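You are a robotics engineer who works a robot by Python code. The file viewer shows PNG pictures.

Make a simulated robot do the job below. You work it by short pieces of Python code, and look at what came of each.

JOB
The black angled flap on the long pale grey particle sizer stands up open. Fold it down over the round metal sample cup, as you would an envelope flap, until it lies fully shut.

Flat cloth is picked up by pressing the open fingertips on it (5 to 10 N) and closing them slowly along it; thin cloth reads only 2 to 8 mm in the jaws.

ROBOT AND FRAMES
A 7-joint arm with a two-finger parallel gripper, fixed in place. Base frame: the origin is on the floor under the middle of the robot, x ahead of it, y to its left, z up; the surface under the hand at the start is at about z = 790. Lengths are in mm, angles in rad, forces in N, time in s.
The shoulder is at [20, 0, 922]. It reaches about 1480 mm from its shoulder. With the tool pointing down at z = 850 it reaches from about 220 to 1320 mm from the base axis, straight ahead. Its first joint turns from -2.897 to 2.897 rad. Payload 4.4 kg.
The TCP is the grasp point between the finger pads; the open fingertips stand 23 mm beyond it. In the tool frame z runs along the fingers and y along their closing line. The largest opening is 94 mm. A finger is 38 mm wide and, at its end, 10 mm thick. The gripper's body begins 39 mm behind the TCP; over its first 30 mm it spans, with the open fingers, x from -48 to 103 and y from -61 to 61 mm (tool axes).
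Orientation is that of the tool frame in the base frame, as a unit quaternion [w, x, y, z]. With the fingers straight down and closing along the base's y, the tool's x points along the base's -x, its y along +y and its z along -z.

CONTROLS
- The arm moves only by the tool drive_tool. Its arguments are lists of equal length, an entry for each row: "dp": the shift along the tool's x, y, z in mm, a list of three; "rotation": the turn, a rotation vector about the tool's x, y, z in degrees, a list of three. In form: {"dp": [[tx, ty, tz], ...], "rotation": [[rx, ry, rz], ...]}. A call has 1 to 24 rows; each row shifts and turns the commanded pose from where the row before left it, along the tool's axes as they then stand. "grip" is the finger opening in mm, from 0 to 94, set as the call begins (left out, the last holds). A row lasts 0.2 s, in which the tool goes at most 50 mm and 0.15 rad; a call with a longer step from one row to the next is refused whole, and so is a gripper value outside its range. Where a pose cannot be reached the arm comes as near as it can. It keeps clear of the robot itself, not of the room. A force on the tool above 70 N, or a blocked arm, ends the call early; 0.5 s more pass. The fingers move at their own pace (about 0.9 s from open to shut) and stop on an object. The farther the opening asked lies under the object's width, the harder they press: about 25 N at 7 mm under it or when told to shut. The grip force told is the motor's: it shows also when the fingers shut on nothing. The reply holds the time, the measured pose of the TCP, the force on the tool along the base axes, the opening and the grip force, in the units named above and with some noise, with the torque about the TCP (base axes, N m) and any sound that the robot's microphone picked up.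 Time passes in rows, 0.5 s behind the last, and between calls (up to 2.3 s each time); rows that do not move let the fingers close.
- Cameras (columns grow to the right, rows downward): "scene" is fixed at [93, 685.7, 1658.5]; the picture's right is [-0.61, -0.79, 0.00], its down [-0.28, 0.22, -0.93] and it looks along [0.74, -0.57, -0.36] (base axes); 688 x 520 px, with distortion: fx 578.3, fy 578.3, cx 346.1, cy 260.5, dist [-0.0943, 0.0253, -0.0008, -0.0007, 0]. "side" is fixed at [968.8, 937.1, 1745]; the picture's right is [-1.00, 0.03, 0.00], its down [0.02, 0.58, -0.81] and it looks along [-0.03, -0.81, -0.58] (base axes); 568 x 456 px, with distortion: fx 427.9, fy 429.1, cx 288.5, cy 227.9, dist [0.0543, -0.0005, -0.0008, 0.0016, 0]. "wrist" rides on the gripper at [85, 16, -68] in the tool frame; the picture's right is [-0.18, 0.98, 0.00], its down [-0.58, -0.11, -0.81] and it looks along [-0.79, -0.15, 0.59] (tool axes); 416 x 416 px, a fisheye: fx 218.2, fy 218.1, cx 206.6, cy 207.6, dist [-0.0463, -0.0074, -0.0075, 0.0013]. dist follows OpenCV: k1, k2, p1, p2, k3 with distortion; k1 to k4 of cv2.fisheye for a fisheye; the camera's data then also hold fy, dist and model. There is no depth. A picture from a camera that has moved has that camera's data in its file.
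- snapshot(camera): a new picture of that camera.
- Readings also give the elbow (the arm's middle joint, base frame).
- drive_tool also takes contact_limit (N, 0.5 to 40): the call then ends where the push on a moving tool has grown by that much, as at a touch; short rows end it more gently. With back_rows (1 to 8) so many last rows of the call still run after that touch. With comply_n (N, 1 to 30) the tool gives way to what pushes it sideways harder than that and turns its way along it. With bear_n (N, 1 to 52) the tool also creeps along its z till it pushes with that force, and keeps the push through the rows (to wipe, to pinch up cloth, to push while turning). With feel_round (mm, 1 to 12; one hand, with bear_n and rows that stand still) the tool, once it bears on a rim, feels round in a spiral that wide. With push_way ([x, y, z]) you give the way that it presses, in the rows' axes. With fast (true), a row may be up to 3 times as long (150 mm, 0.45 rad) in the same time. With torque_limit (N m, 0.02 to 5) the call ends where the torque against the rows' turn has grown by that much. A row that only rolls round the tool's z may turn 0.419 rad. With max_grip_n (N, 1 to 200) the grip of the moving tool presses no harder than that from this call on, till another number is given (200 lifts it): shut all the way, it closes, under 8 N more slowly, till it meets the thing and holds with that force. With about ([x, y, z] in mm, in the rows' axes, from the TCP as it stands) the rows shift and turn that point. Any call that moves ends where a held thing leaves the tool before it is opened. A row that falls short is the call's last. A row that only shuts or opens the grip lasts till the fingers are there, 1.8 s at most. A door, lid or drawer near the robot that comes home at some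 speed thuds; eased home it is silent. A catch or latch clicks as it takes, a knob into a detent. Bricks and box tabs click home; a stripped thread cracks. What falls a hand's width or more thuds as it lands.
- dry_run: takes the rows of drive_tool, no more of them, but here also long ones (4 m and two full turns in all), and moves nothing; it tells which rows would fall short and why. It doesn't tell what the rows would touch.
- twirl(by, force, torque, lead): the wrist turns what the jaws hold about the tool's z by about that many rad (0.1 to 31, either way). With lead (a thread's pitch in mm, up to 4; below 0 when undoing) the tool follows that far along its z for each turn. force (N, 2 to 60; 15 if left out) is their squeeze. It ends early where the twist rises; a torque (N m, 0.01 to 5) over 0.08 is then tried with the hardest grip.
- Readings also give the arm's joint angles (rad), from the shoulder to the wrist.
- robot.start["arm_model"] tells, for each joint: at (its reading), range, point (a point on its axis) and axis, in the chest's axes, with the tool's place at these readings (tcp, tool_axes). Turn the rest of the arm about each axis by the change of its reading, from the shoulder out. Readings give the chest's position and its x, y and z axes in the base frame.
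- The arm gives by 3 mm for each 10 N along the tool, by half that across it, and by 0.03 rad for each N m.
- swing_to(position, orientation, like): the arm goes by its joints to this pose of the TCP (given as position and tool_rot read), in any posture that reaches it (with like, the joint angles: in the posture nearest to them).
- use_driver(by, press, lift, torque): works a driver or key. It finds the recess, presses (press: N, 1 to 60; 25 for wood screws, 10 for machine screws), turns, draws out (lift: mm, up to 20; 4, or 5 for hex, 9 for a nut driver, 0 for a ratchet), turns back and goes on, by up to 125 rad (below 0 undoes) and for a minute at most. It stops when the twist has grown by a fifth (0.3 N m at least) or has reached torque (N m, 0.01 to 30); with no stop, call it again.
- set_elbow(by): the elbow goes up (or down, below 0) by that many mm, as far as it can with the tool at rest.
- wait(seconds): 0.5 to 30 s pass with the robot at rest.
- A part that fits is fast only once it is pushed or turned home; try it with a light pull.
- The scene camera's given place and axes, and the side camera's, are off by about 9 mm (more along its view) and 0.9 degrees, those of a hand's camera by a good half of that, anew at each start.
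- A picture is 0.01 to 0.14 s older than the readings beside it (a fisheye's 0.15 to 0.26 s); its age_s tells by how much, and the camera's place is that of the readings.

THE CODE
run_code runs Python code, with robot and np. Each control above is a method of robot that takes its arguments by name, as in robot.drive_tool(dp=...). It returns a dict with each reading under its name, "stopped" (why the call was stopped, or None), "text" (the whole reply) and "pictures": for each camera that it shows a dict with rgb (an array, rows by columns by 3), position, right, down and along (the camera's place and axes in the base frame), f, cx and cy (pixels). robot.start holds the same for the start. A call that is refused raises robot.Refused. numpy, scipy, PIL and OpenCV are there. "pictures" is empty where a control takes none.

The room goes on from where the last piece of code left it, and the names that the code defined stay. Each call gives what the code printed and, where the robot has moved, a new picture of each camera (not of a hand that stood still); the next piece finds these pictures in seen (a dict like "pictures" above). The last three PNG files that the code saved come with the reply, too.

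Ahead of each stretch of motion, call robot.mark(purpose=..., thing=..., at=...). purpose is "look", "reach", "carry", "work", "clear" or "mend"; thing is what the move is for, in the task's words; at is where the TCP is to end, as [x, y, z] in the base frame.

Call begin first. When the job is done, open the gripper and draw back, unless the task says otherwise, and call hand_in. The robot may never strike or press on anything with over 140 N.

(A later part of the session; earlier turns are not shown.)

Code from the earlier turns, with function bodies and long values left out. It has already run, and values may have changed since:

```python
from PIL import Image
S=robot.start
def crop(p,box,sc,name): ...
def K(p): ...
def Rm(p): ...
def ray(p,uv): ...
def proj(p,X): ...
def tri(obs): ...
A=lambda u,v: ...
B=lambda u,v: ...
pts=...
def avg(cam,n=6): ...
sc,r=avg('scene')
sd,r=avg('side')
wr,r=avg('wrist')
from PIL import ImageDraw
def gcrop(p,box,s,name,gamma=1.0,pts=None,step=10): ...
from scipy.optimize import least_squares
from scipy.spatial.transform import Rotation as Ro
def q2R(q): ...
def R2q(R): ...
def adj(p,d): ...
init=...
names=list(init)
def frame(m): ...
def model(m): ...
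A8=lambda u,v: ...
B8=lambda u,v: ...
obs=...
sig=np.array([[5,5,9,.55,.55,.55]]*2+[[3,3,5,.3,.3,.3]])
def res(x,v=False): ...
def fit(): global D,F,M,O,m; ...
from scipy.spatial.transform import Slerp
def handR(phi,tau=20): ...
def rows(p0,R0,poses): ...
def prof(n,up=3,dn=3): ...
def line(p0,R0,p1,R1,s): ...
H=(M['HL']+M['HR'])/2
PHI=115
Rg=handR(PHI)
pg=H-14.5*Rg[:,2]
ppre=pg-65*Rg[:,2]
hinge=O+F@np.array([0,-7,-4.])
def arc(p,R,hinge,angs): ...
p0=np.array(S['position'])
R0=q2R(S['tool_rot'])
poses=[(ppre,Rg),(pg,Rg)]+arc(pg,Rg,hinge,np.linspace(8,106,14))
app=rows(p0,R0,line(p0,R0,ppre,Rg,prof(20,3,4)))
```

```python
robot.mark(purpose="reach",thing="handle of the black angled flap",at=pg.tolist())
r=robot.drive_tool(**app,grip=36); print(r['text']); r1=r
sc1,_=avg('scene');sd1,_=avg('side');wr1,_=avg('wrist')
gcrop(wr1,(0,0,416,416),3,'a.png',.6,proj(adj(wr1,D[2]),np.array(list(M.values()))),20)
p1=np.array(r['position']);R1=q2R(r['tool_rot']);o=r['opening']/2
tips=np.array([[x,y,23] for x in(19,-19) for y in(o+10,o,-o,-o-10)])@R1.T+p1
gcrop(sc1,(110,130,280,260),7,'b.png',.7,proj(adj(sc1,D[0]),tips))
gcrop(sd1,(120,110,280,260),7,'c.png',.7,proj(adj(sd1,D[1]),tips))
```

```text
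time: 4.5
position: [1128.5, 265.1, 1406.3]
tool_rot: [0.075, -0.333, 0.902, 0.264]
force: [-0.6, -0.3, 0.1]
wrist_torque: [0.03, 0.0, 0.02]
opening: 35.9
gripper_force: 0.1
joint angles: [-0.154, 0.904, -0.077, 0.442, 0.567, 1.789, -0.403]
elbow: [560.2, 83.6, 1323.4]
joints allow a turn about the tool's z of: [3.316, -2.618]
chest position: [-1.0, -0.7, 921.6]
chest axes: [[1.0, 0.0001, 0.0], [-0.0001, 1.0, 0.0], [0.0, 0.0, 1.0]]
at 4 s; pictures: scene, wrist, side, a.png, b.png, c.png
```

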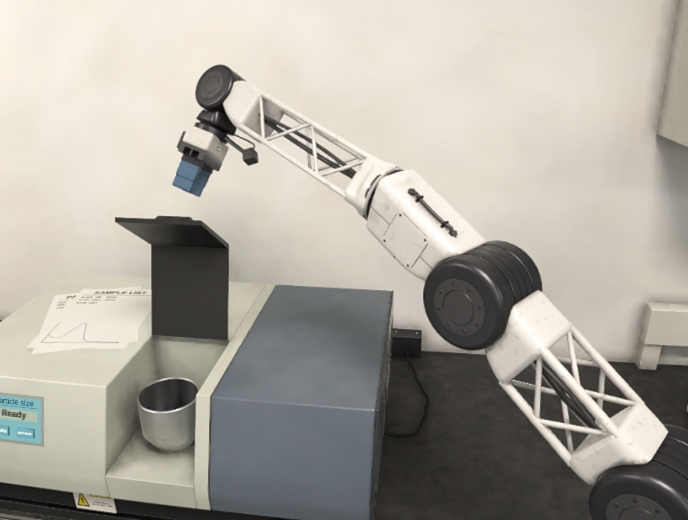

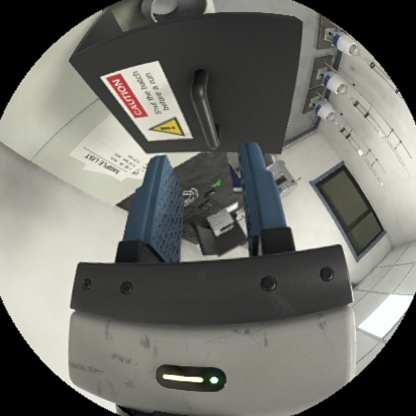

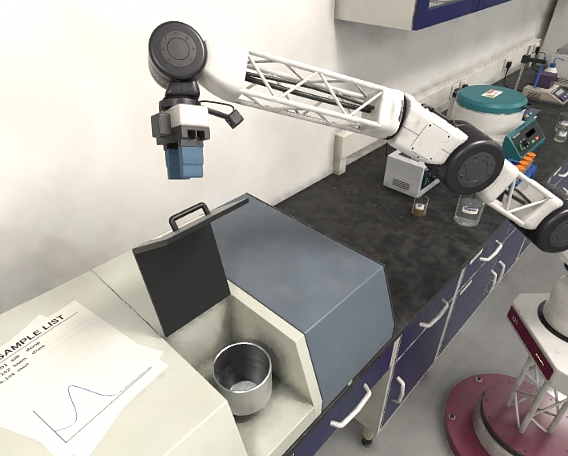

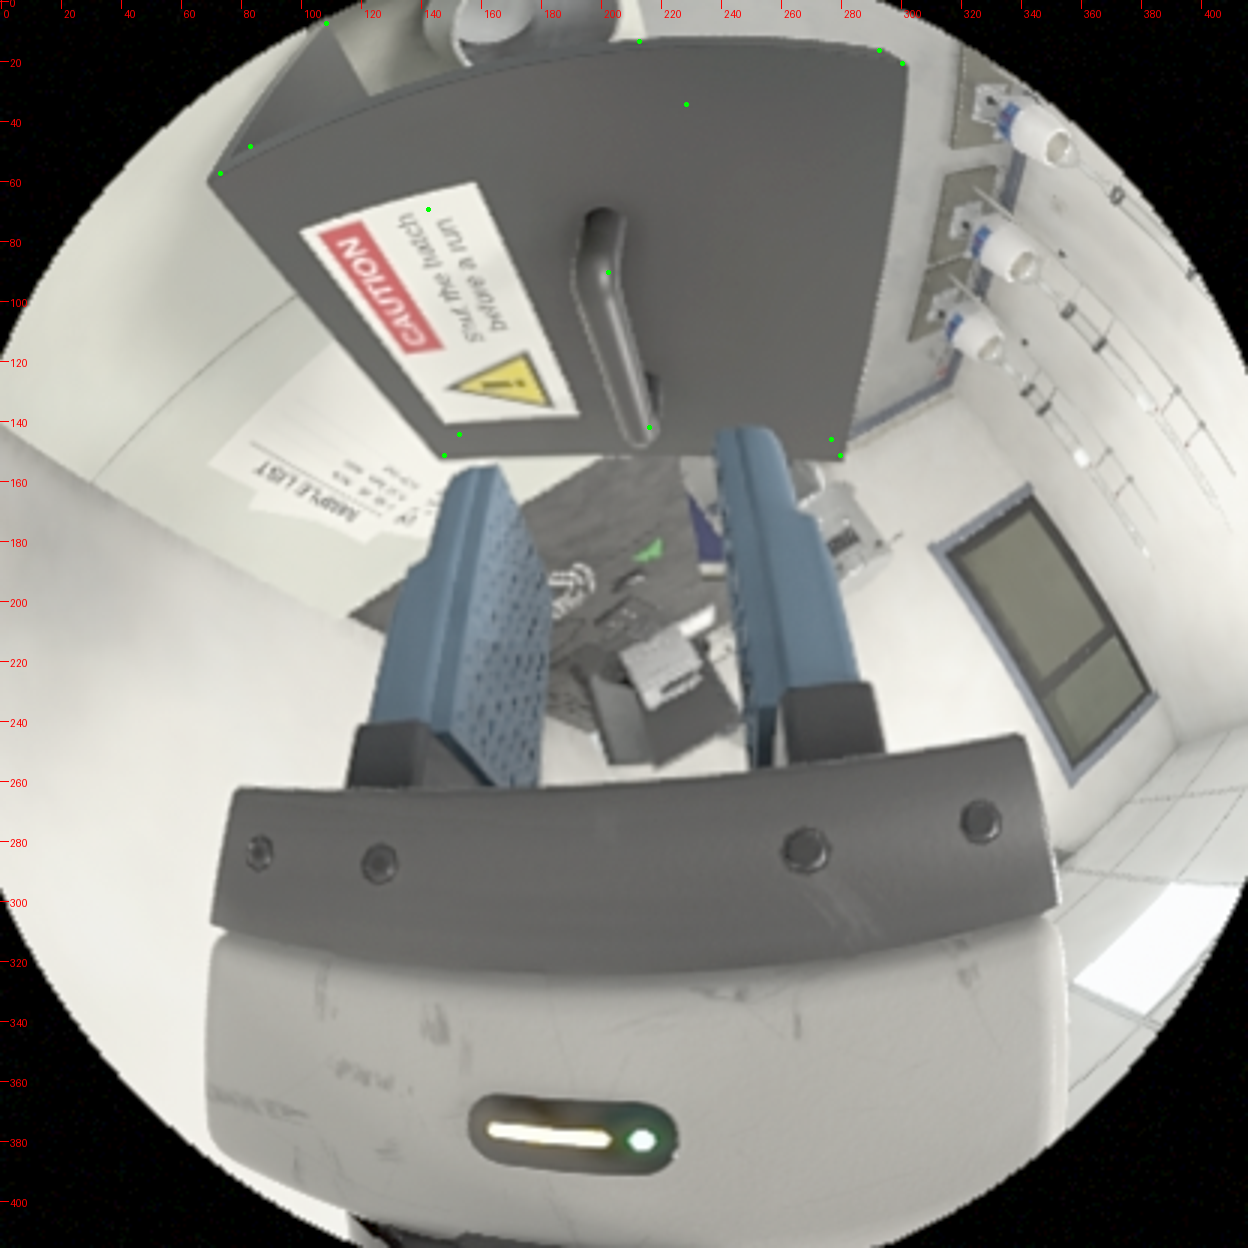

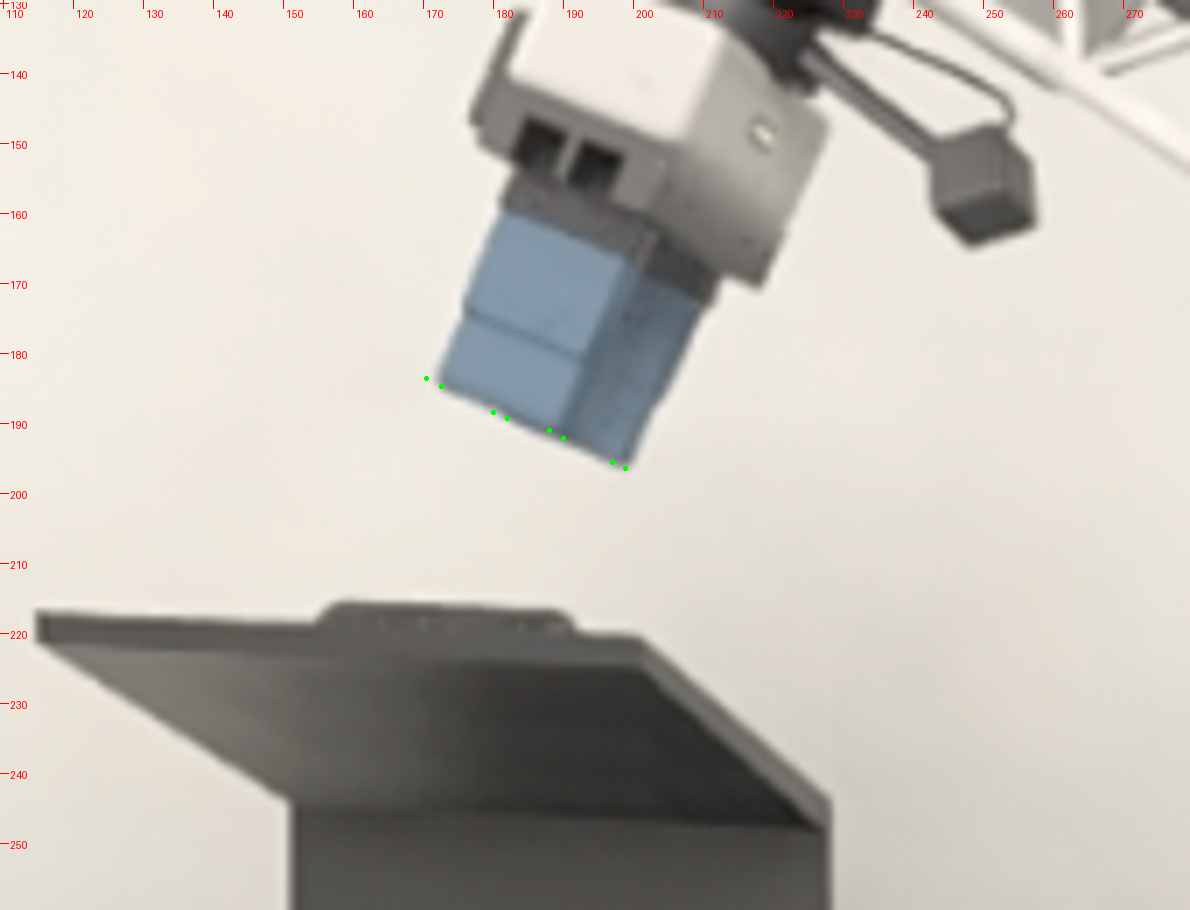

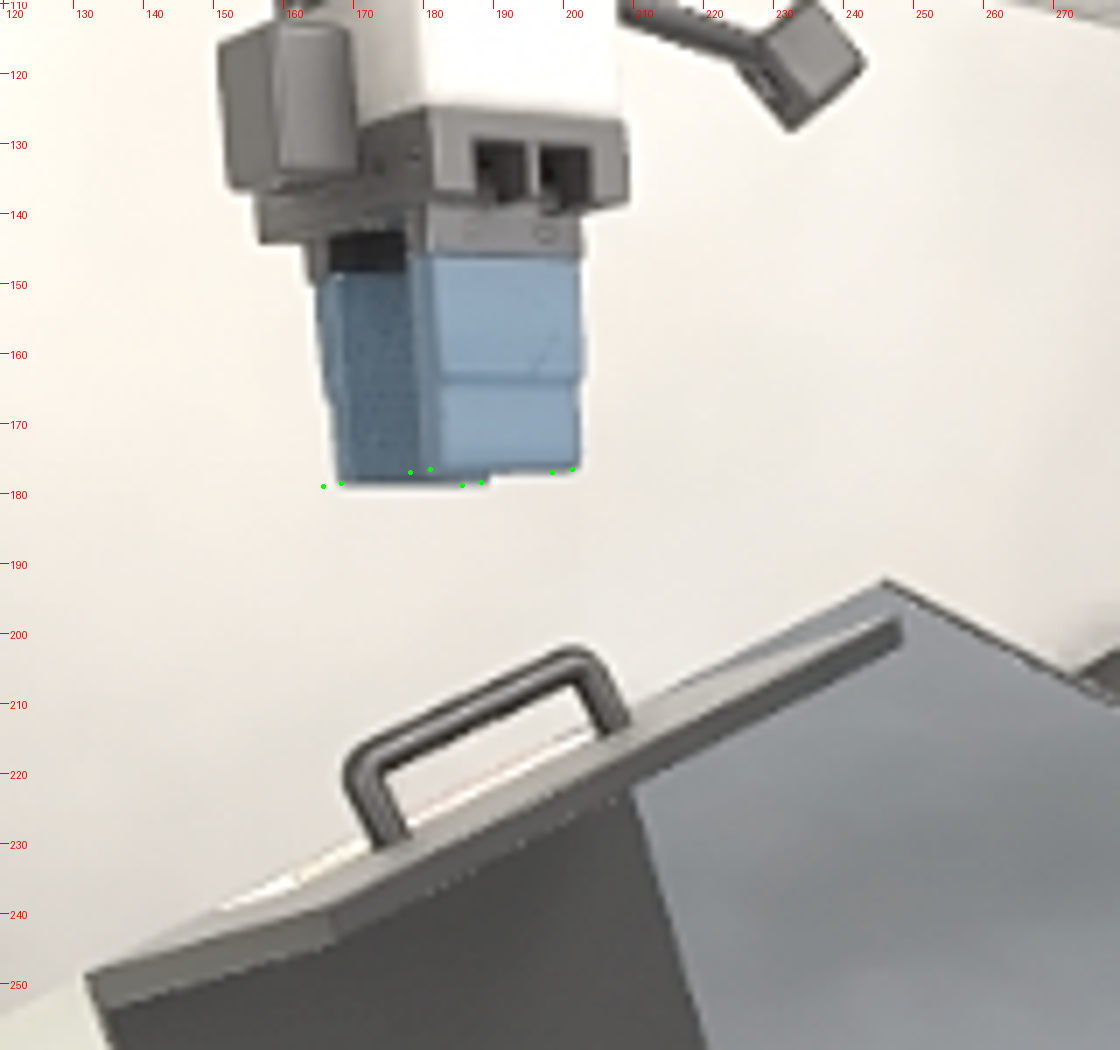

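```python
C3=lambda u,v:(u/3-.5,v/3-.5)
for k,uv,s in [('bRo',(208,182),.7),('bLo',(441,459),.7),('tRt',(908,66),.7),('tLt',(843,460),.7),('tRb',(882,47),1.5),('hR',(326,22),1.5),('HR',(595,280),1.5),('HL',(641,433),1.2)]: obs.append((2,wr1,k,C3(*uv),s))
T=lambda *v:p1+R1@np.array(v,float)
obs+=[(2,wr1,T(19,-18,23),C3(497,466),1.5),(2,wr1,T(-19,-18,23),C3(550,572),1.5),(2,wr1,T(19,18,23),C3(716,428),1.5)]
obs+=[(0,sc1,T(-19,28,23),(171.6,184.3),.7),(0,sc1,T(19,-28,23),(199.6,196.3),.7),(0,sc1,T(19,28,23),(189,191.3),.8),
      (1,sd1,T(19,28,23),(202.3,176.7),.7),(1,sd1,T(-19,28,23),(182.5,177),.8),(1,sd1,T(-19,-28,23),(167.3,179),.8),(1,sd1,T(19,-18,23),(189.3,178.7),.8)]
fit()
H2=(M['HL']+M['HR'])/2; print(H2,H2-H,'in tool',R1.T@(H2-p1))
u=np.array([m['ttf']-m['bof'],m['ttz']-m['boz']]);u/=np.linalg.norm(u);n=np.array([-u[1],u[0]])
print('panel ang',np.degrees(np.arctan2(u[1],u[0])),'standoff',n@[m['hf']-m['bof'],m['hz']-m['boz']],'front',np.degrees(np.arctan2(m['fz']-m['cz'],m['ff']-m['cf'])),'top',np.degrees(np.arctan2(m['bz'],m['bf'])))
print(np.degrees(Ro.from_matrix(Rg.T@R1).as_rotvec()), p1-ppre, R1.T@(wr1['position']-p1))
```

```text
0 fR [ 1.4 -0.1]
0 blueB [1.3 0.2]
2 hL [0.1 1.2]
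2 eF [ 0.5 -1.8]
2 tRb [-0.2  1.4]
2 hR [-1.   0.6]
2 [1124.5  255.  1373.2] [ 1.1 -2.5]
2 [1153.7  276.4 1385. ] [1.6 6.2]
2 [1101.5  278.  1388.5] [-4.   0.1]
[[-4.4 -1.6 -5.6 -0.2 -0.  -0.1]
 [ 0.9 -2.5 -4.8  0.3 -0.1 -0.3]
 [ 0.2 -3.1  2.5 -0.2 -0.  -0.1]]
{'x': (1134.1, 1.2), 'y': (300.0, 1.2), 'z': (1073.4, 1.5), 'yaw': (45.0, 0.2), 'w': (83.1, 0.3), 'W': (87.4, 0.6), 'bf': (-44.8, 2.3), 'bz': (187.5, 1.6), 'bof': (-55.3, 1.6), 'boz': (192.9, 1.4), 'ttf': (80.1, 1.6), 'ttz': (284.6, 1.3), 'tbf': (80.9, 1.6), 'tbz': (276.6, 1.4), 'cf': (191.8, 1.4), 'cz': (-5.9, 1.3), 'ff': (246.9, 1.9), 'fz': (-166.6, 2.0), 'ba': (-115.2, 0.9), 'ea': (-408.8, 1.3), 'ef': (-305.8, 2.9), 'hf': (11.7, 1.6), 'hz': (264.7, 1.4), 'hw': (33.2, 0.8)}
[1125.9  308.3 1338.1] [ 2.8  0.2 -0.5] in tool [-1.   0.2 80.8]
panel ang 34.11661470459318 standoff 21.8732321095756 front -71.08098085256228 top 103.44033981004078
[-0.3 -0.1 -0. ] [ 2.3 -1.5  0. ] [ 86.6  16.6 -70.5]
at 4 s; pictures: none, as the robot has not moved
```

```python
H=H2; Rg=handR(PHI); pg=H-14.8*Rg[:,2]
robot.mark(purpose="reach",thing="handle of the black angled flap",at=pg.tolist())
r=robot.drive_tool(**rows(p1,R1,line(p1,R1,pg,Rg,prof(7,1,3)))); print(r['text'],pg); r2=r
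wr2,_=avg('wrist',4);sd2,_=avg('side',4)
gcrop(wr2,(90,90,330,290),5,'a.png',.6,proj(adj(wr2,D[2]),np.array([M['HL'],M['HR'],H])),20)
gcrop(sd2,(120,140,280,270),7,'c.png',.7)
```

```text
time: 6.4
position: [1125.6, 301.1, 1350.8]
tool_rot: [0.073, -0.334, 0.903, 0.26]
force: [-0.4, 1.1, 0.7]
wrist_torque: [-0.03, -0.01, 0.03]
opening: 35.9
gripper_force: 0.0
joint angles: [-0.185, 0.813, -0.002, 0.595, 0.546, 1.653, -0.454]
elbow: [535.1, 96.6, 1350.0]
joints allow a turn about the tool's z of: [3.316, -2.443]
chest position: [-1.0, -0.7, 921.6]
chest axes: [[1.0, 0.0, 0.0], [0.0, 1.0, 0.0], [0.0, 0.0, 1.0]] [1126.4  300.6 1350.7]
at 6 s; pictures: scene, wrist, side, a.png, c.png
```

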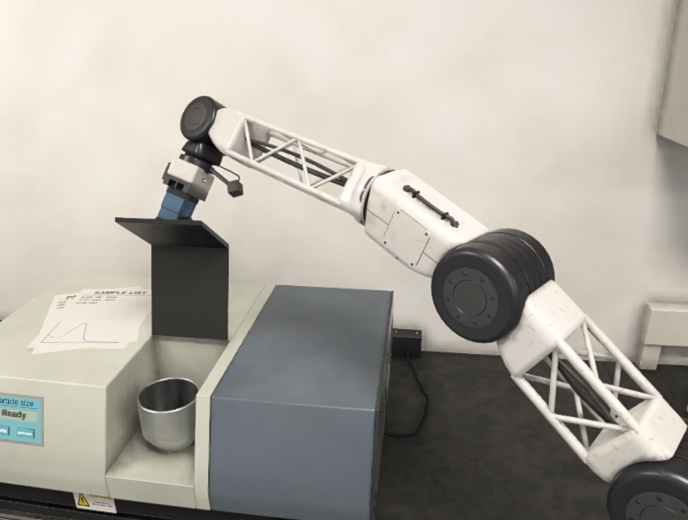

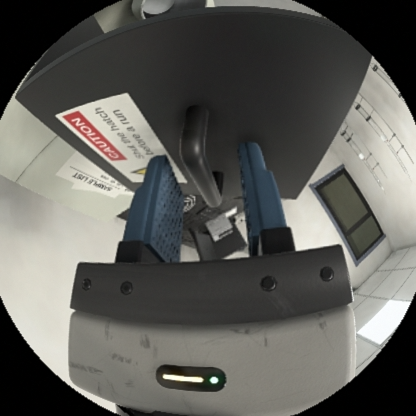

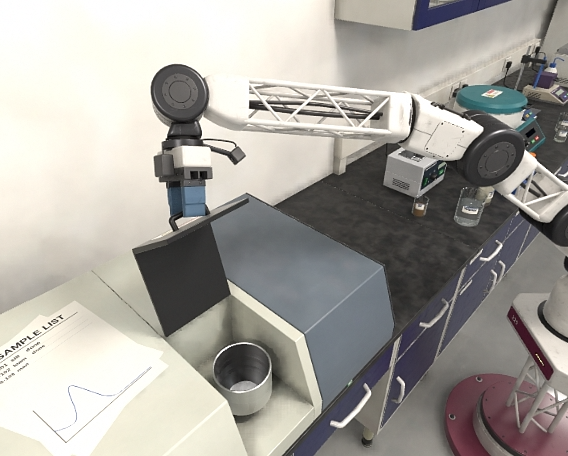

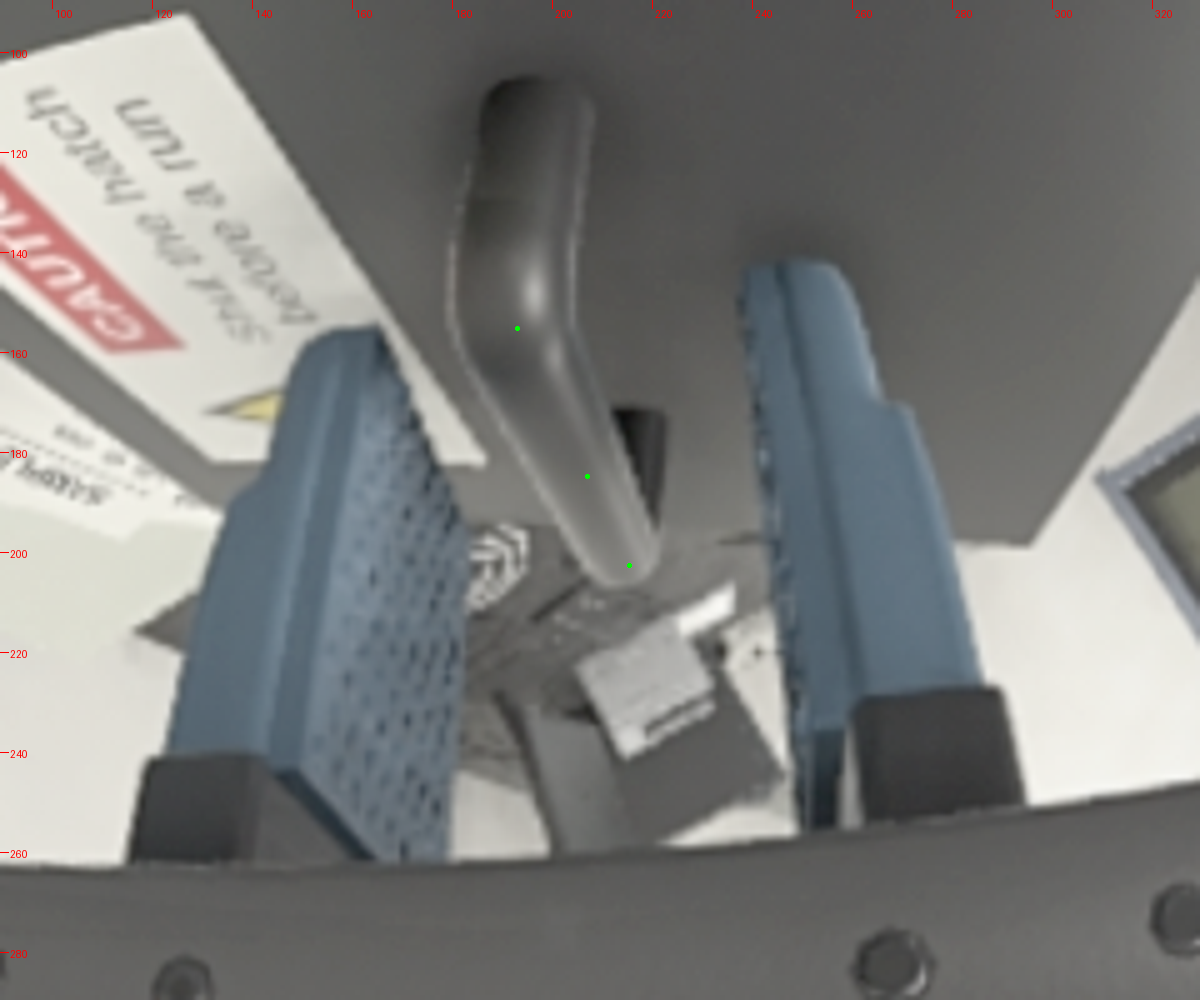

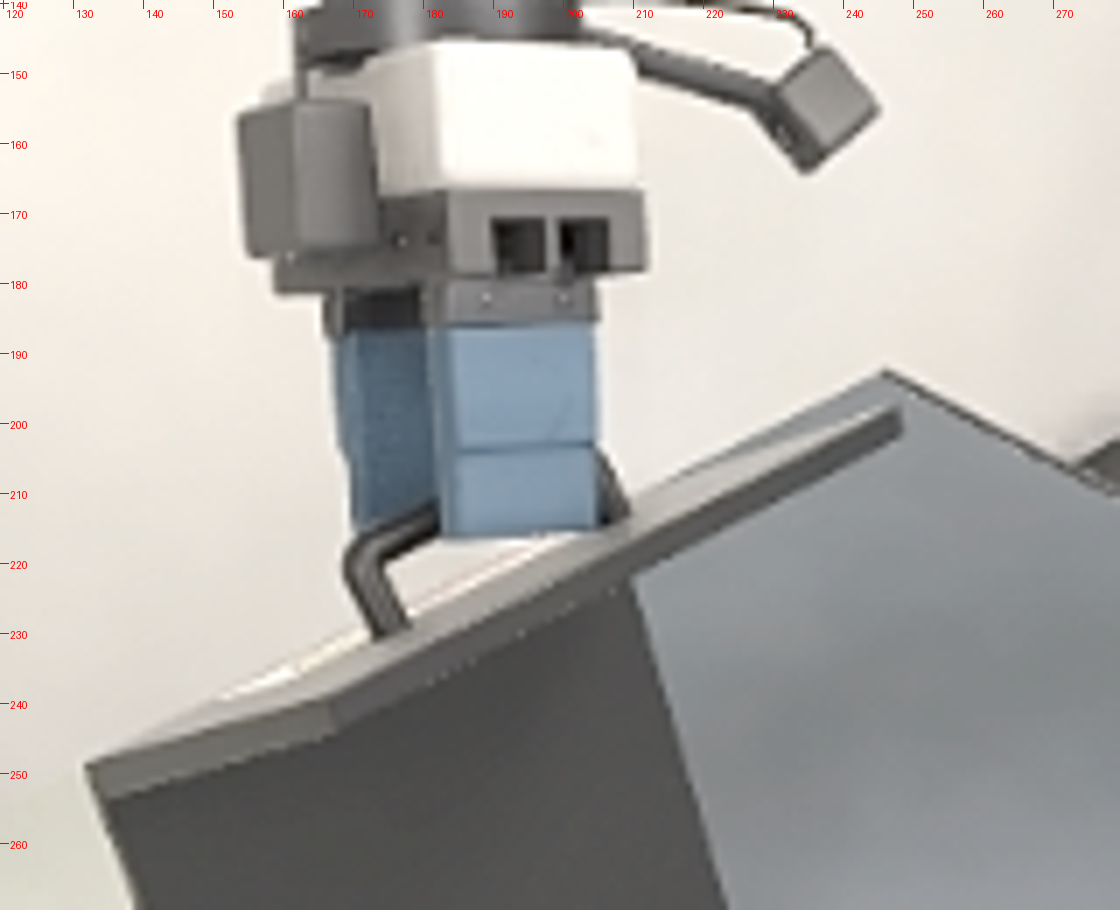

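```python
r=robot.drive_tool(dp=[[0,0,0]],rotation=[[0,0,0]],grip=0); print(r['text']); r3=r
p3=np.array(r['position']);R3=q2R(r['tool_rot'])
hinge=O+F@np.array([0,-8,-3.])
print(robot.dry_run(**rows(p3,R3,arc(p3,R3,hinge,np.linspace(5,106,22))))['text'])
```

```text
time: 7.3
position: [1125.7, 301.1, 1350.3]
tool_rot: [0.075, -0.333, 0.903, 0.26]
force: [-0.2, -0.4, -0.6]
mean force: [-0.04, -0.44, -0.09]
wrist_torque: [0.04, -0.01, -0.04]
opening: 9.8
gripper_force: 25.5
joint angles: [-0.185, 0.813, -0.002, 0.595, 0.548, 1.653, -0.454]
elbow: [535.1, 96.6, 1350.0]
joints allow a turn about the tool's z of: [3.316, -2.443]
chest position: [-1.0, -0.7, 921.6]
chest axes: [[1.0, 0.0, 0.0], [0.0, 1.0, 0.0], [0.0, 0.0, 1.0]]
every row is in reach
at 7 s; pictures: scene, wrist, side
```

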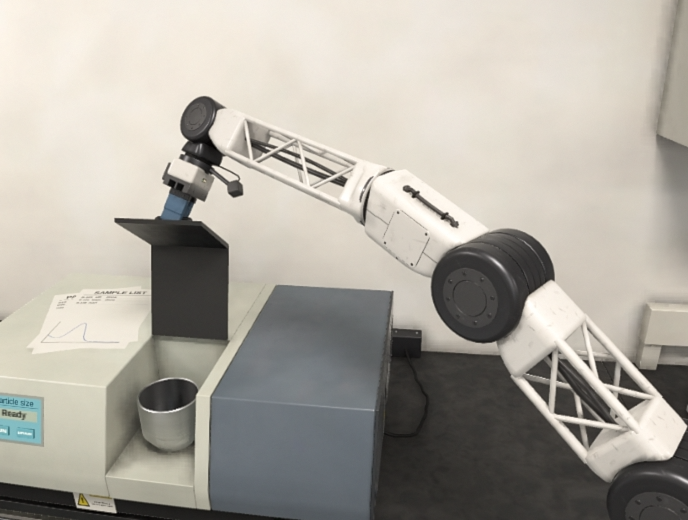

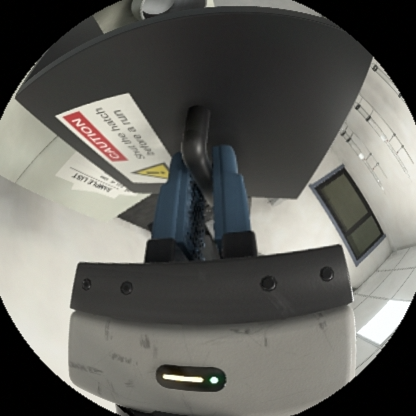

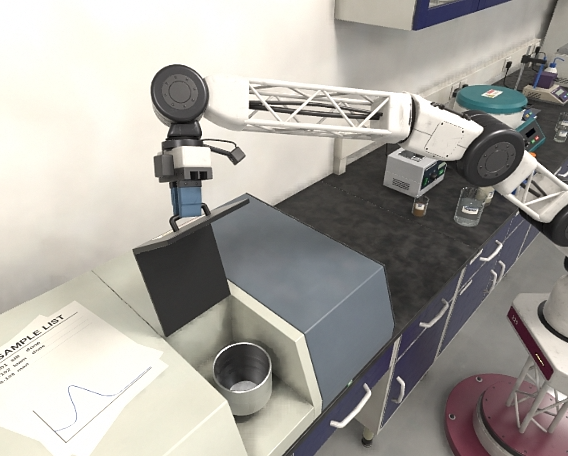

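```python
pend=arc(p3,R3,hinge,[104.5])[0][0]
robot.mark(purpose="work",thing="black angled flap",at=pend.tolist())
poses=arc(p3,R3,hinge,48*prof(14,2,2))
r=robot.drive_tool(**rows(p3,R3,poses)); print(r['text']); r4=r
def rep(r,tgt):
    p=np.array(r['position']);R=q2R(r['tool_rot']); b=p+14.8*R[:,2]; v=F.T@(b-hinge); rad=np.array([0,v[1],v[2]]);rr=np.linalg.norm(rad);rad/=rr; tan=np.array([0,rad[2],-rad[1]]); f=F.T@np.array(r.get('mean force',r['force']))
    print('err',F.T@(p-tgt),'bar a,r,ang',np.array([v[0],rr,np.degrees(np.arctan2(v[2],v[1]))]),'force a,rad,tan',np.array([f[0],f@rad,f@tan]))
    return p,R
rep(r3,p3);p4,R4=rep(r,poses[-1][0])
```

```text
time: 10.6
position: [982.4, 444.1, 1248.5]
tool_rot: [0.233, -0.401, 0.878, -0.119]
force: [-6.6, -7.9, 0.2]
wrist_torque: [0.23, -0.27, 0.14]
opening: 9.8
gripper_force: 25.3
joint angles: [-0.473, 0.374, 0.255, 1.152, -0.318, 0.918, -0.246]
elbow: [341.7, 165.2, 1476.7]
joints allow a turn about the tool's z of: [3.142, -2.618]
chest position: [-1.1, -0.7, 921.6]
chest axes: [[1.0, 0.0001, 0.0], [-0.0001, 1.0, 0.0001], [0.0, -0.0001, 1.0]]
err [0. 0. 0.] bar a,r,ang [ -0.2 268.   85.6] force a,rad,tan [-0.3 -0.1 -0.3]
err [-0.2 -0.7  1.7] bar a,r,ang [ -0.3 268.5  38. ] force a,rad,tan [-10.3  -0.6  -0.7]
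at 11 s; pictures: scene, wrist, side
```

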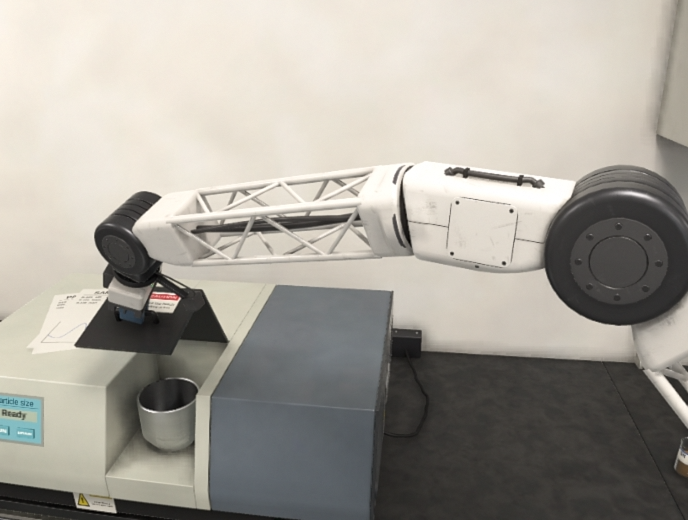

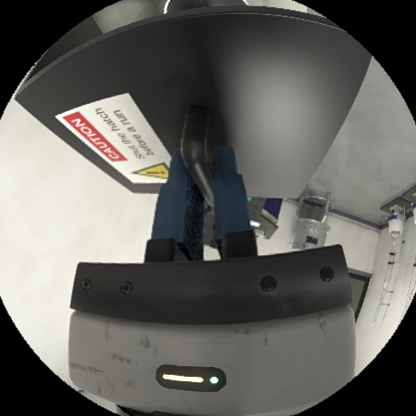

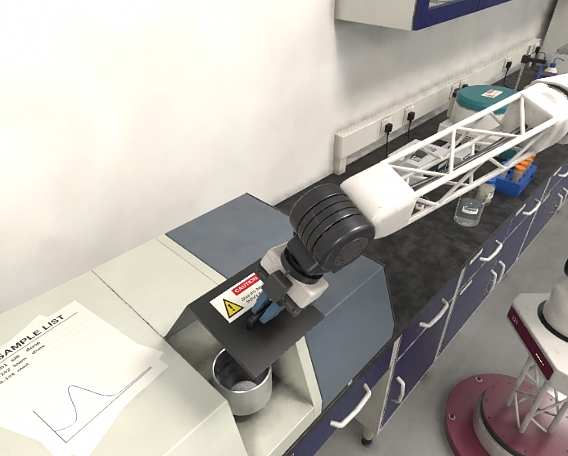

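```python
s=prof(15,2,3); pc,Rc=poses[-1]
poses=[(p-1.5*min(1,2*t)*F[:,0],R) for (p,R),t in zip(arc(pc,Rc,hinge,50*s),s)]
r=robot.drive_tool(**rows(pc,Rc,poses)); print(r['text']); r5=r
p5,R5=rep(r,poses[-1][0])
sd5,_=avg('side',4);sc5,_=avg('scene',4)
gcrop(sd5,(140,260,380,456),5,'a.png',.7);gcrop(sc5,(40,300,280,520),5,'b.png',.7)
```

```text
time: 13.9
position: [943.2, 485.8, 1019.0]
tool_rot: [0.353, -0.397, 0.691, -0.489]
force: [1.5, -2.5, 0.0]
wrist_torque: [-0.34, 0.22, -0.26]
opening: 9.8
gripper_force: 24.9
joint angles: [-0.625, 0.361, 0.565, 1.29, -1.656, 0.993, 0.702]
elbow: [356.1, 244.1, 1403.8]
joints allow a turn about the tool's z of: [2.443, -3.665]
chest position: [-1.0, -0.7, 921.6]
chest axes: [[1.0, 0.0, 0.0], [0.0, 1.0, 0.0], [0.0, 0.0, 1.0]]
err [ 3.1 -0.8  2.1] bar a,r,ang [  1.5 266.9 -12. ] force a,rad,tan [-0.7 -2.8  0.6]
at 14 s; pictures: scene, wrist, side, a.png, b.png
```

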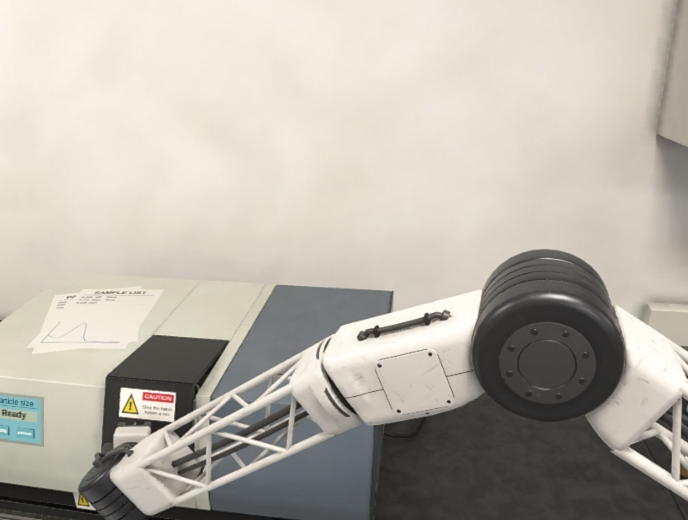

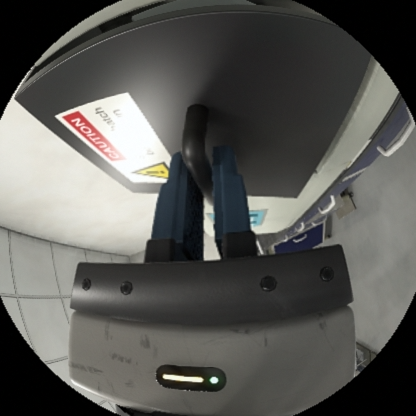

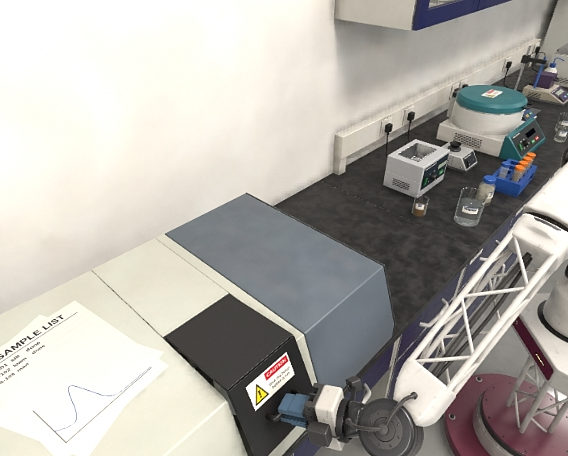

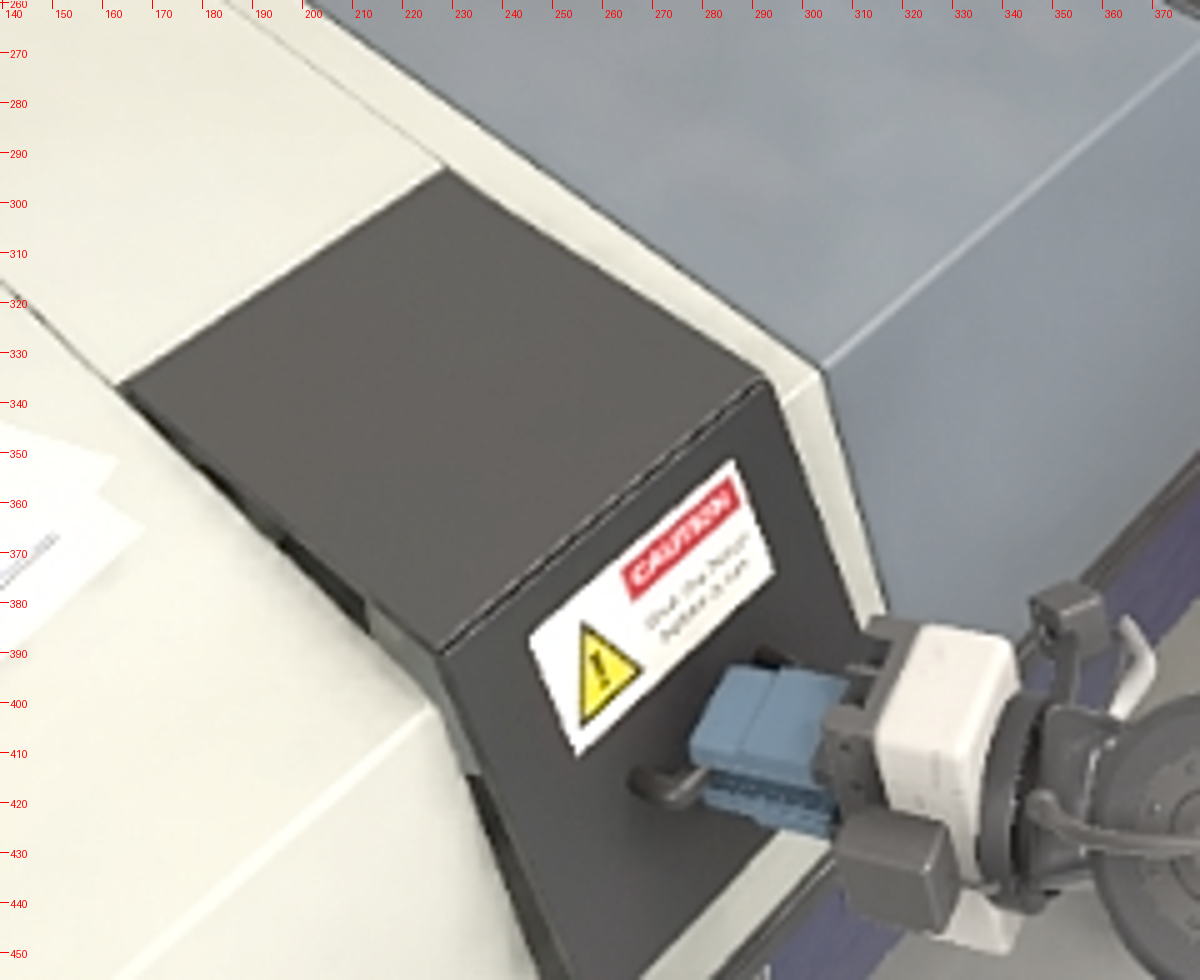

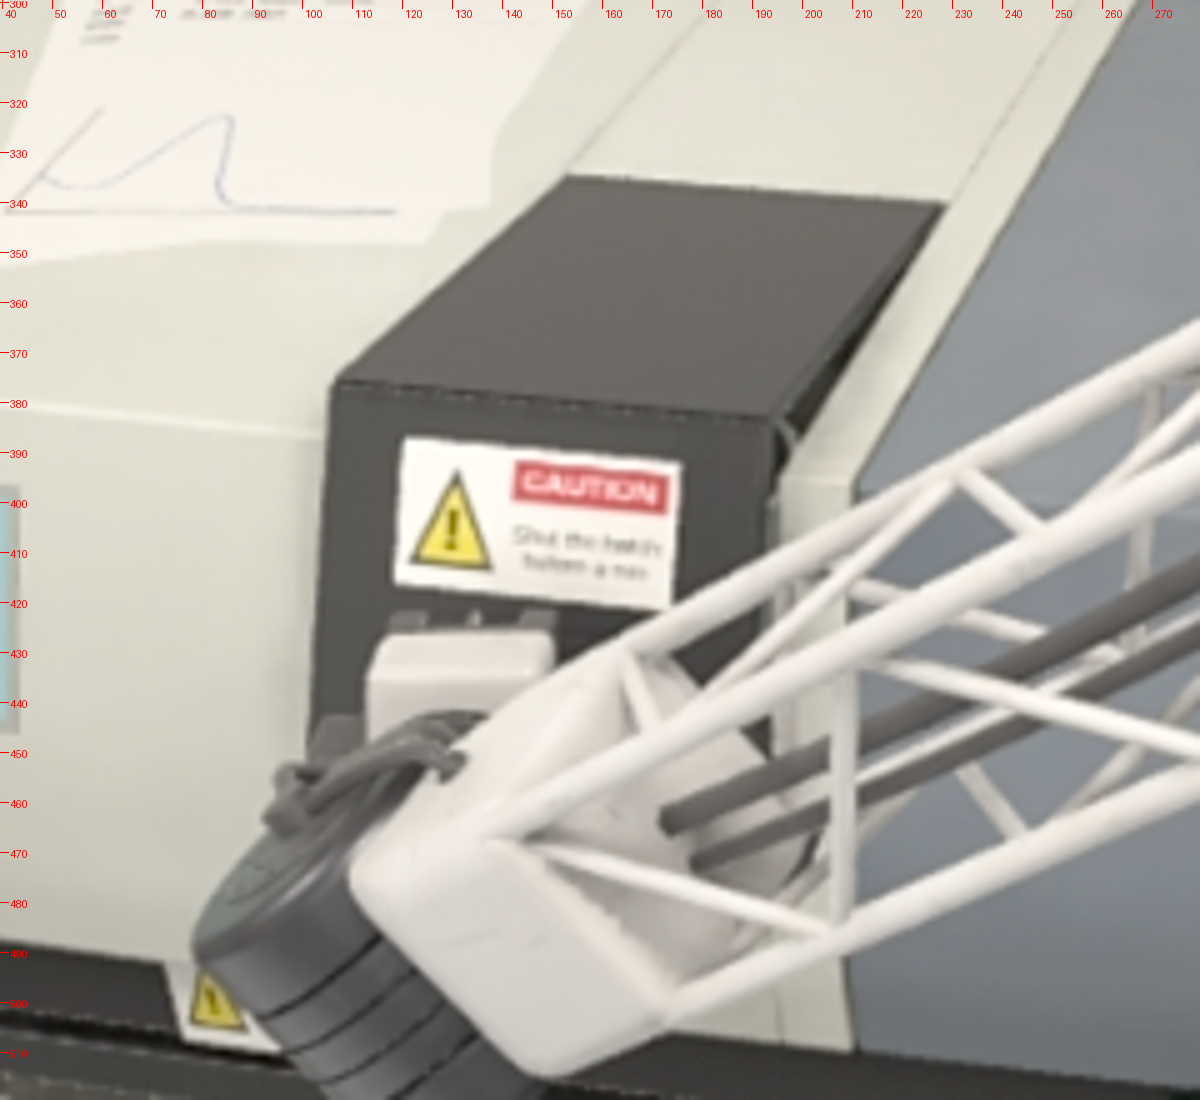

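```python
angs=np.cumsum([.7,.9,.9,.9,.8,.7,.5,.4,.4,.4,.4,.4,.4,.4])
poses=arc(p5,R5,hinge,angs)
r=robot.drive_tool(**rows(p5,R5,poses),contact_limit=6); print(r['text']); r6=r
p6,R6=rep(r,poses[-1][0])
sd6,_=avg('side',4);sc6,_=avg('scene',4)
gcrop(sd6,(140,260,380,456),5,'a.png',.7);gcrop(sc6,(40,300,280,520),5,'b.png',.7)
```

```text
time: 16.2
position: [947.4, 480.3, 991.8]
tool_rot: [0.363, -0.393, 0.662, -0.525]
force: [2.8, -1.7, -1.0]
wrist_torque: [-0.15, 0.16, -0.3]
opening: 9.8
gripper_force: 25.0
joint angles: [-0.623, 0.384, 0.597, 1.279, -1.765, 1.056, 0.759]
elbow: [373.5, 254.3, 1385.0]
joints allow a turn about the tool's z of: [2.443, -3.84]
chest position: [-1.0, -0.7, 921.6]
chest axes: [[1.0, 0.0, 0.0], [0.0, 1.0, 0.0], [0.0, 0.0, 1.0]]
stopped in row 9: the force on the tool changed by as much as was asked; the commanded pose now lies on the row's line, as far along as the tool got
err [-0.9  3.3 11.4] bar a,r,ang [  0.6 266.6 -17.8] force a,rad,tan [ 0.8 -2.7  1.9]
at 16 s; pictures: scene, wrist, side, a.png, b.png
```

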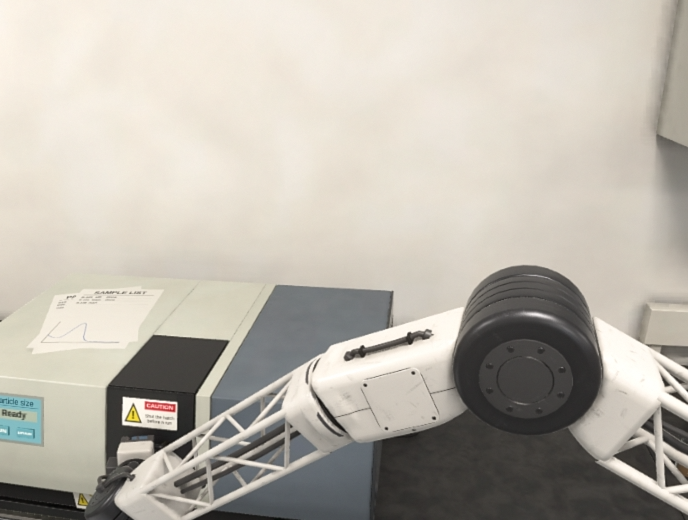

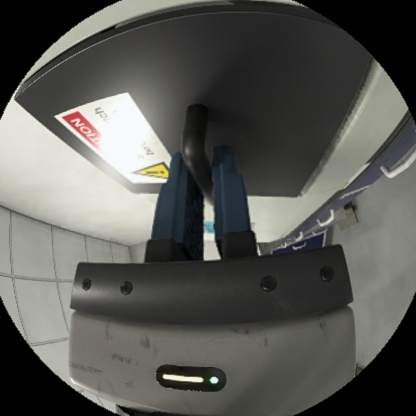

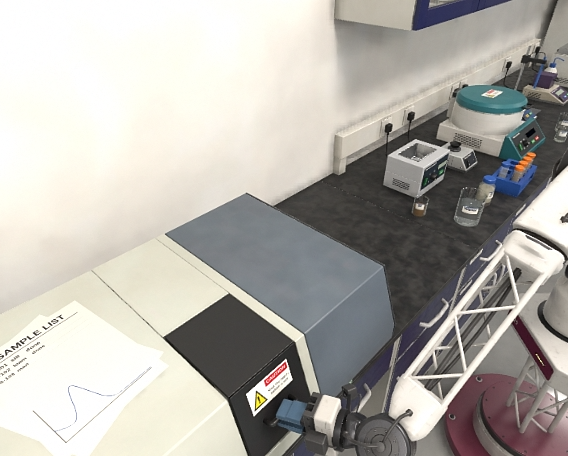

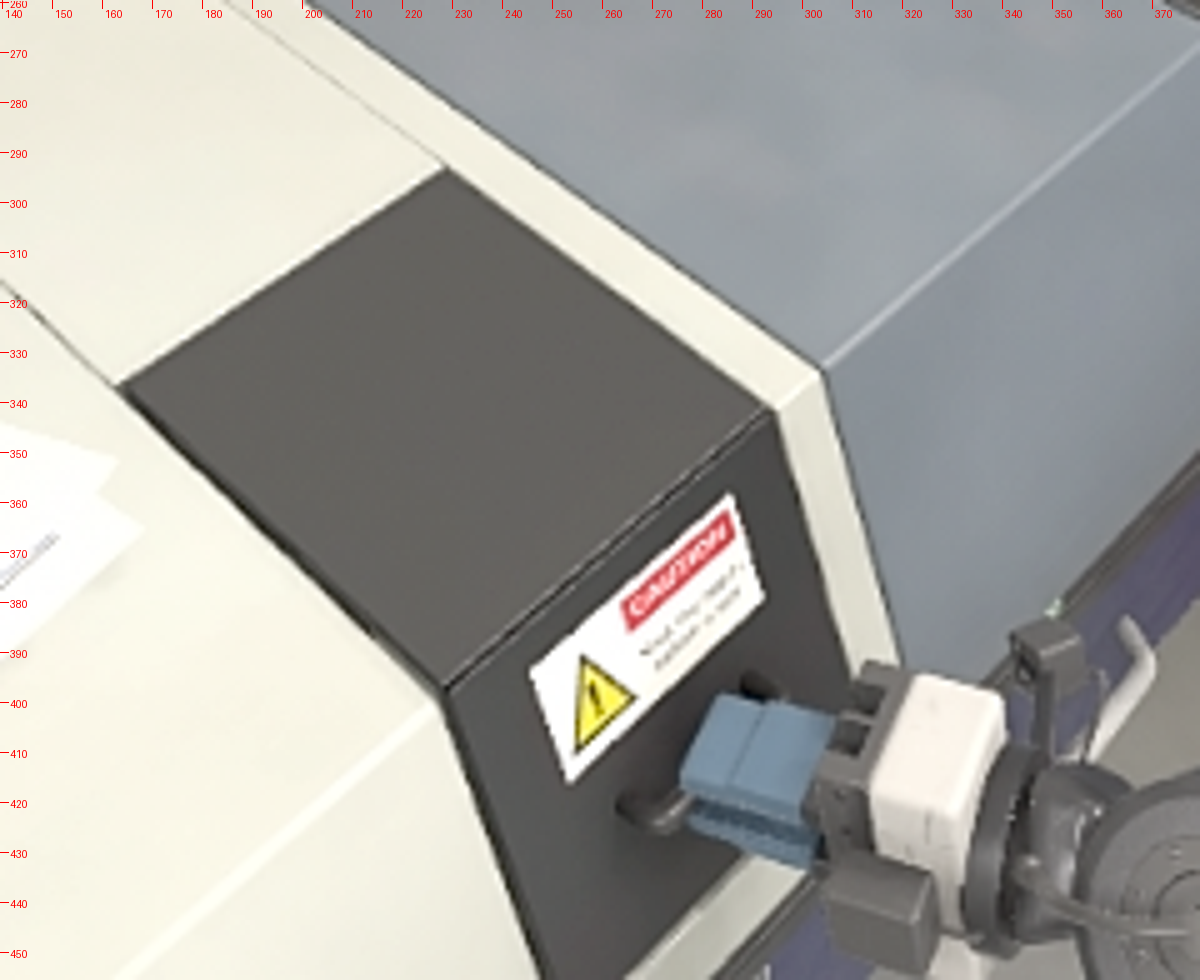

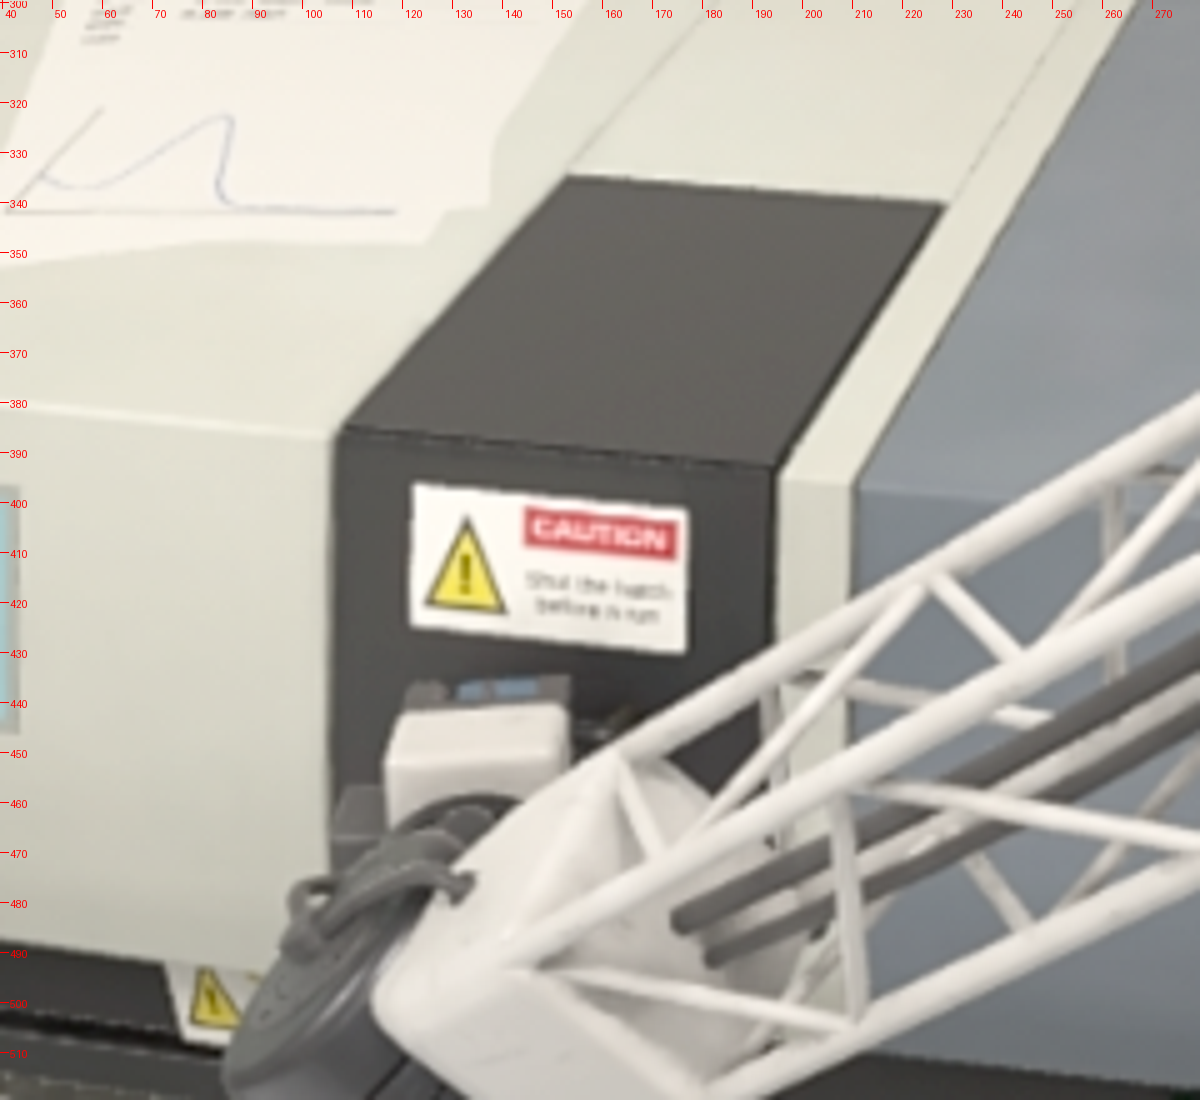

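```python
a5=lambda u,v:(140+u/5-.5,260+v/5-.5);b5=lambda u,v:(40+u/5-.5,300+v/5-.5)
for k,(b,a) in dict(backL=((566,175),(121,383)),backR=((945,204),(447,167)),frontL=((345,424),(444,686)),frontR=((772,465),(767,404)),cL=((330,437),(436,703)),cR=((783,478),(775,410))).items():
    X,e=tri([(adj(sc6,D[0]),b5(*b)),(adj(sd6,D[1]),a5(*a))]); print(k,F.T@(X-O),np.array(e))
wr6,_=avg('wrist',6); gcrop(wr6,(0,0,416,260),3,'a.png',.5,step=20)
```

```text
backL [84.6 -6.9 -3.5] [0.8 0.8]
backR [-84.4  -6.   -3.6] [0.7 0.7]
frontL [ 82.6 190.2  -2.1] [0.5 0.5]
frontR [-83.8 190.8  -1.1] [0.8 0.8]
cL [ 87.8 191.7  -6.3] [0.5 0.5]
cR [-87.4 191.7  -6.2] [0.2 0.2]
at 16 s; pictures: a.png
```

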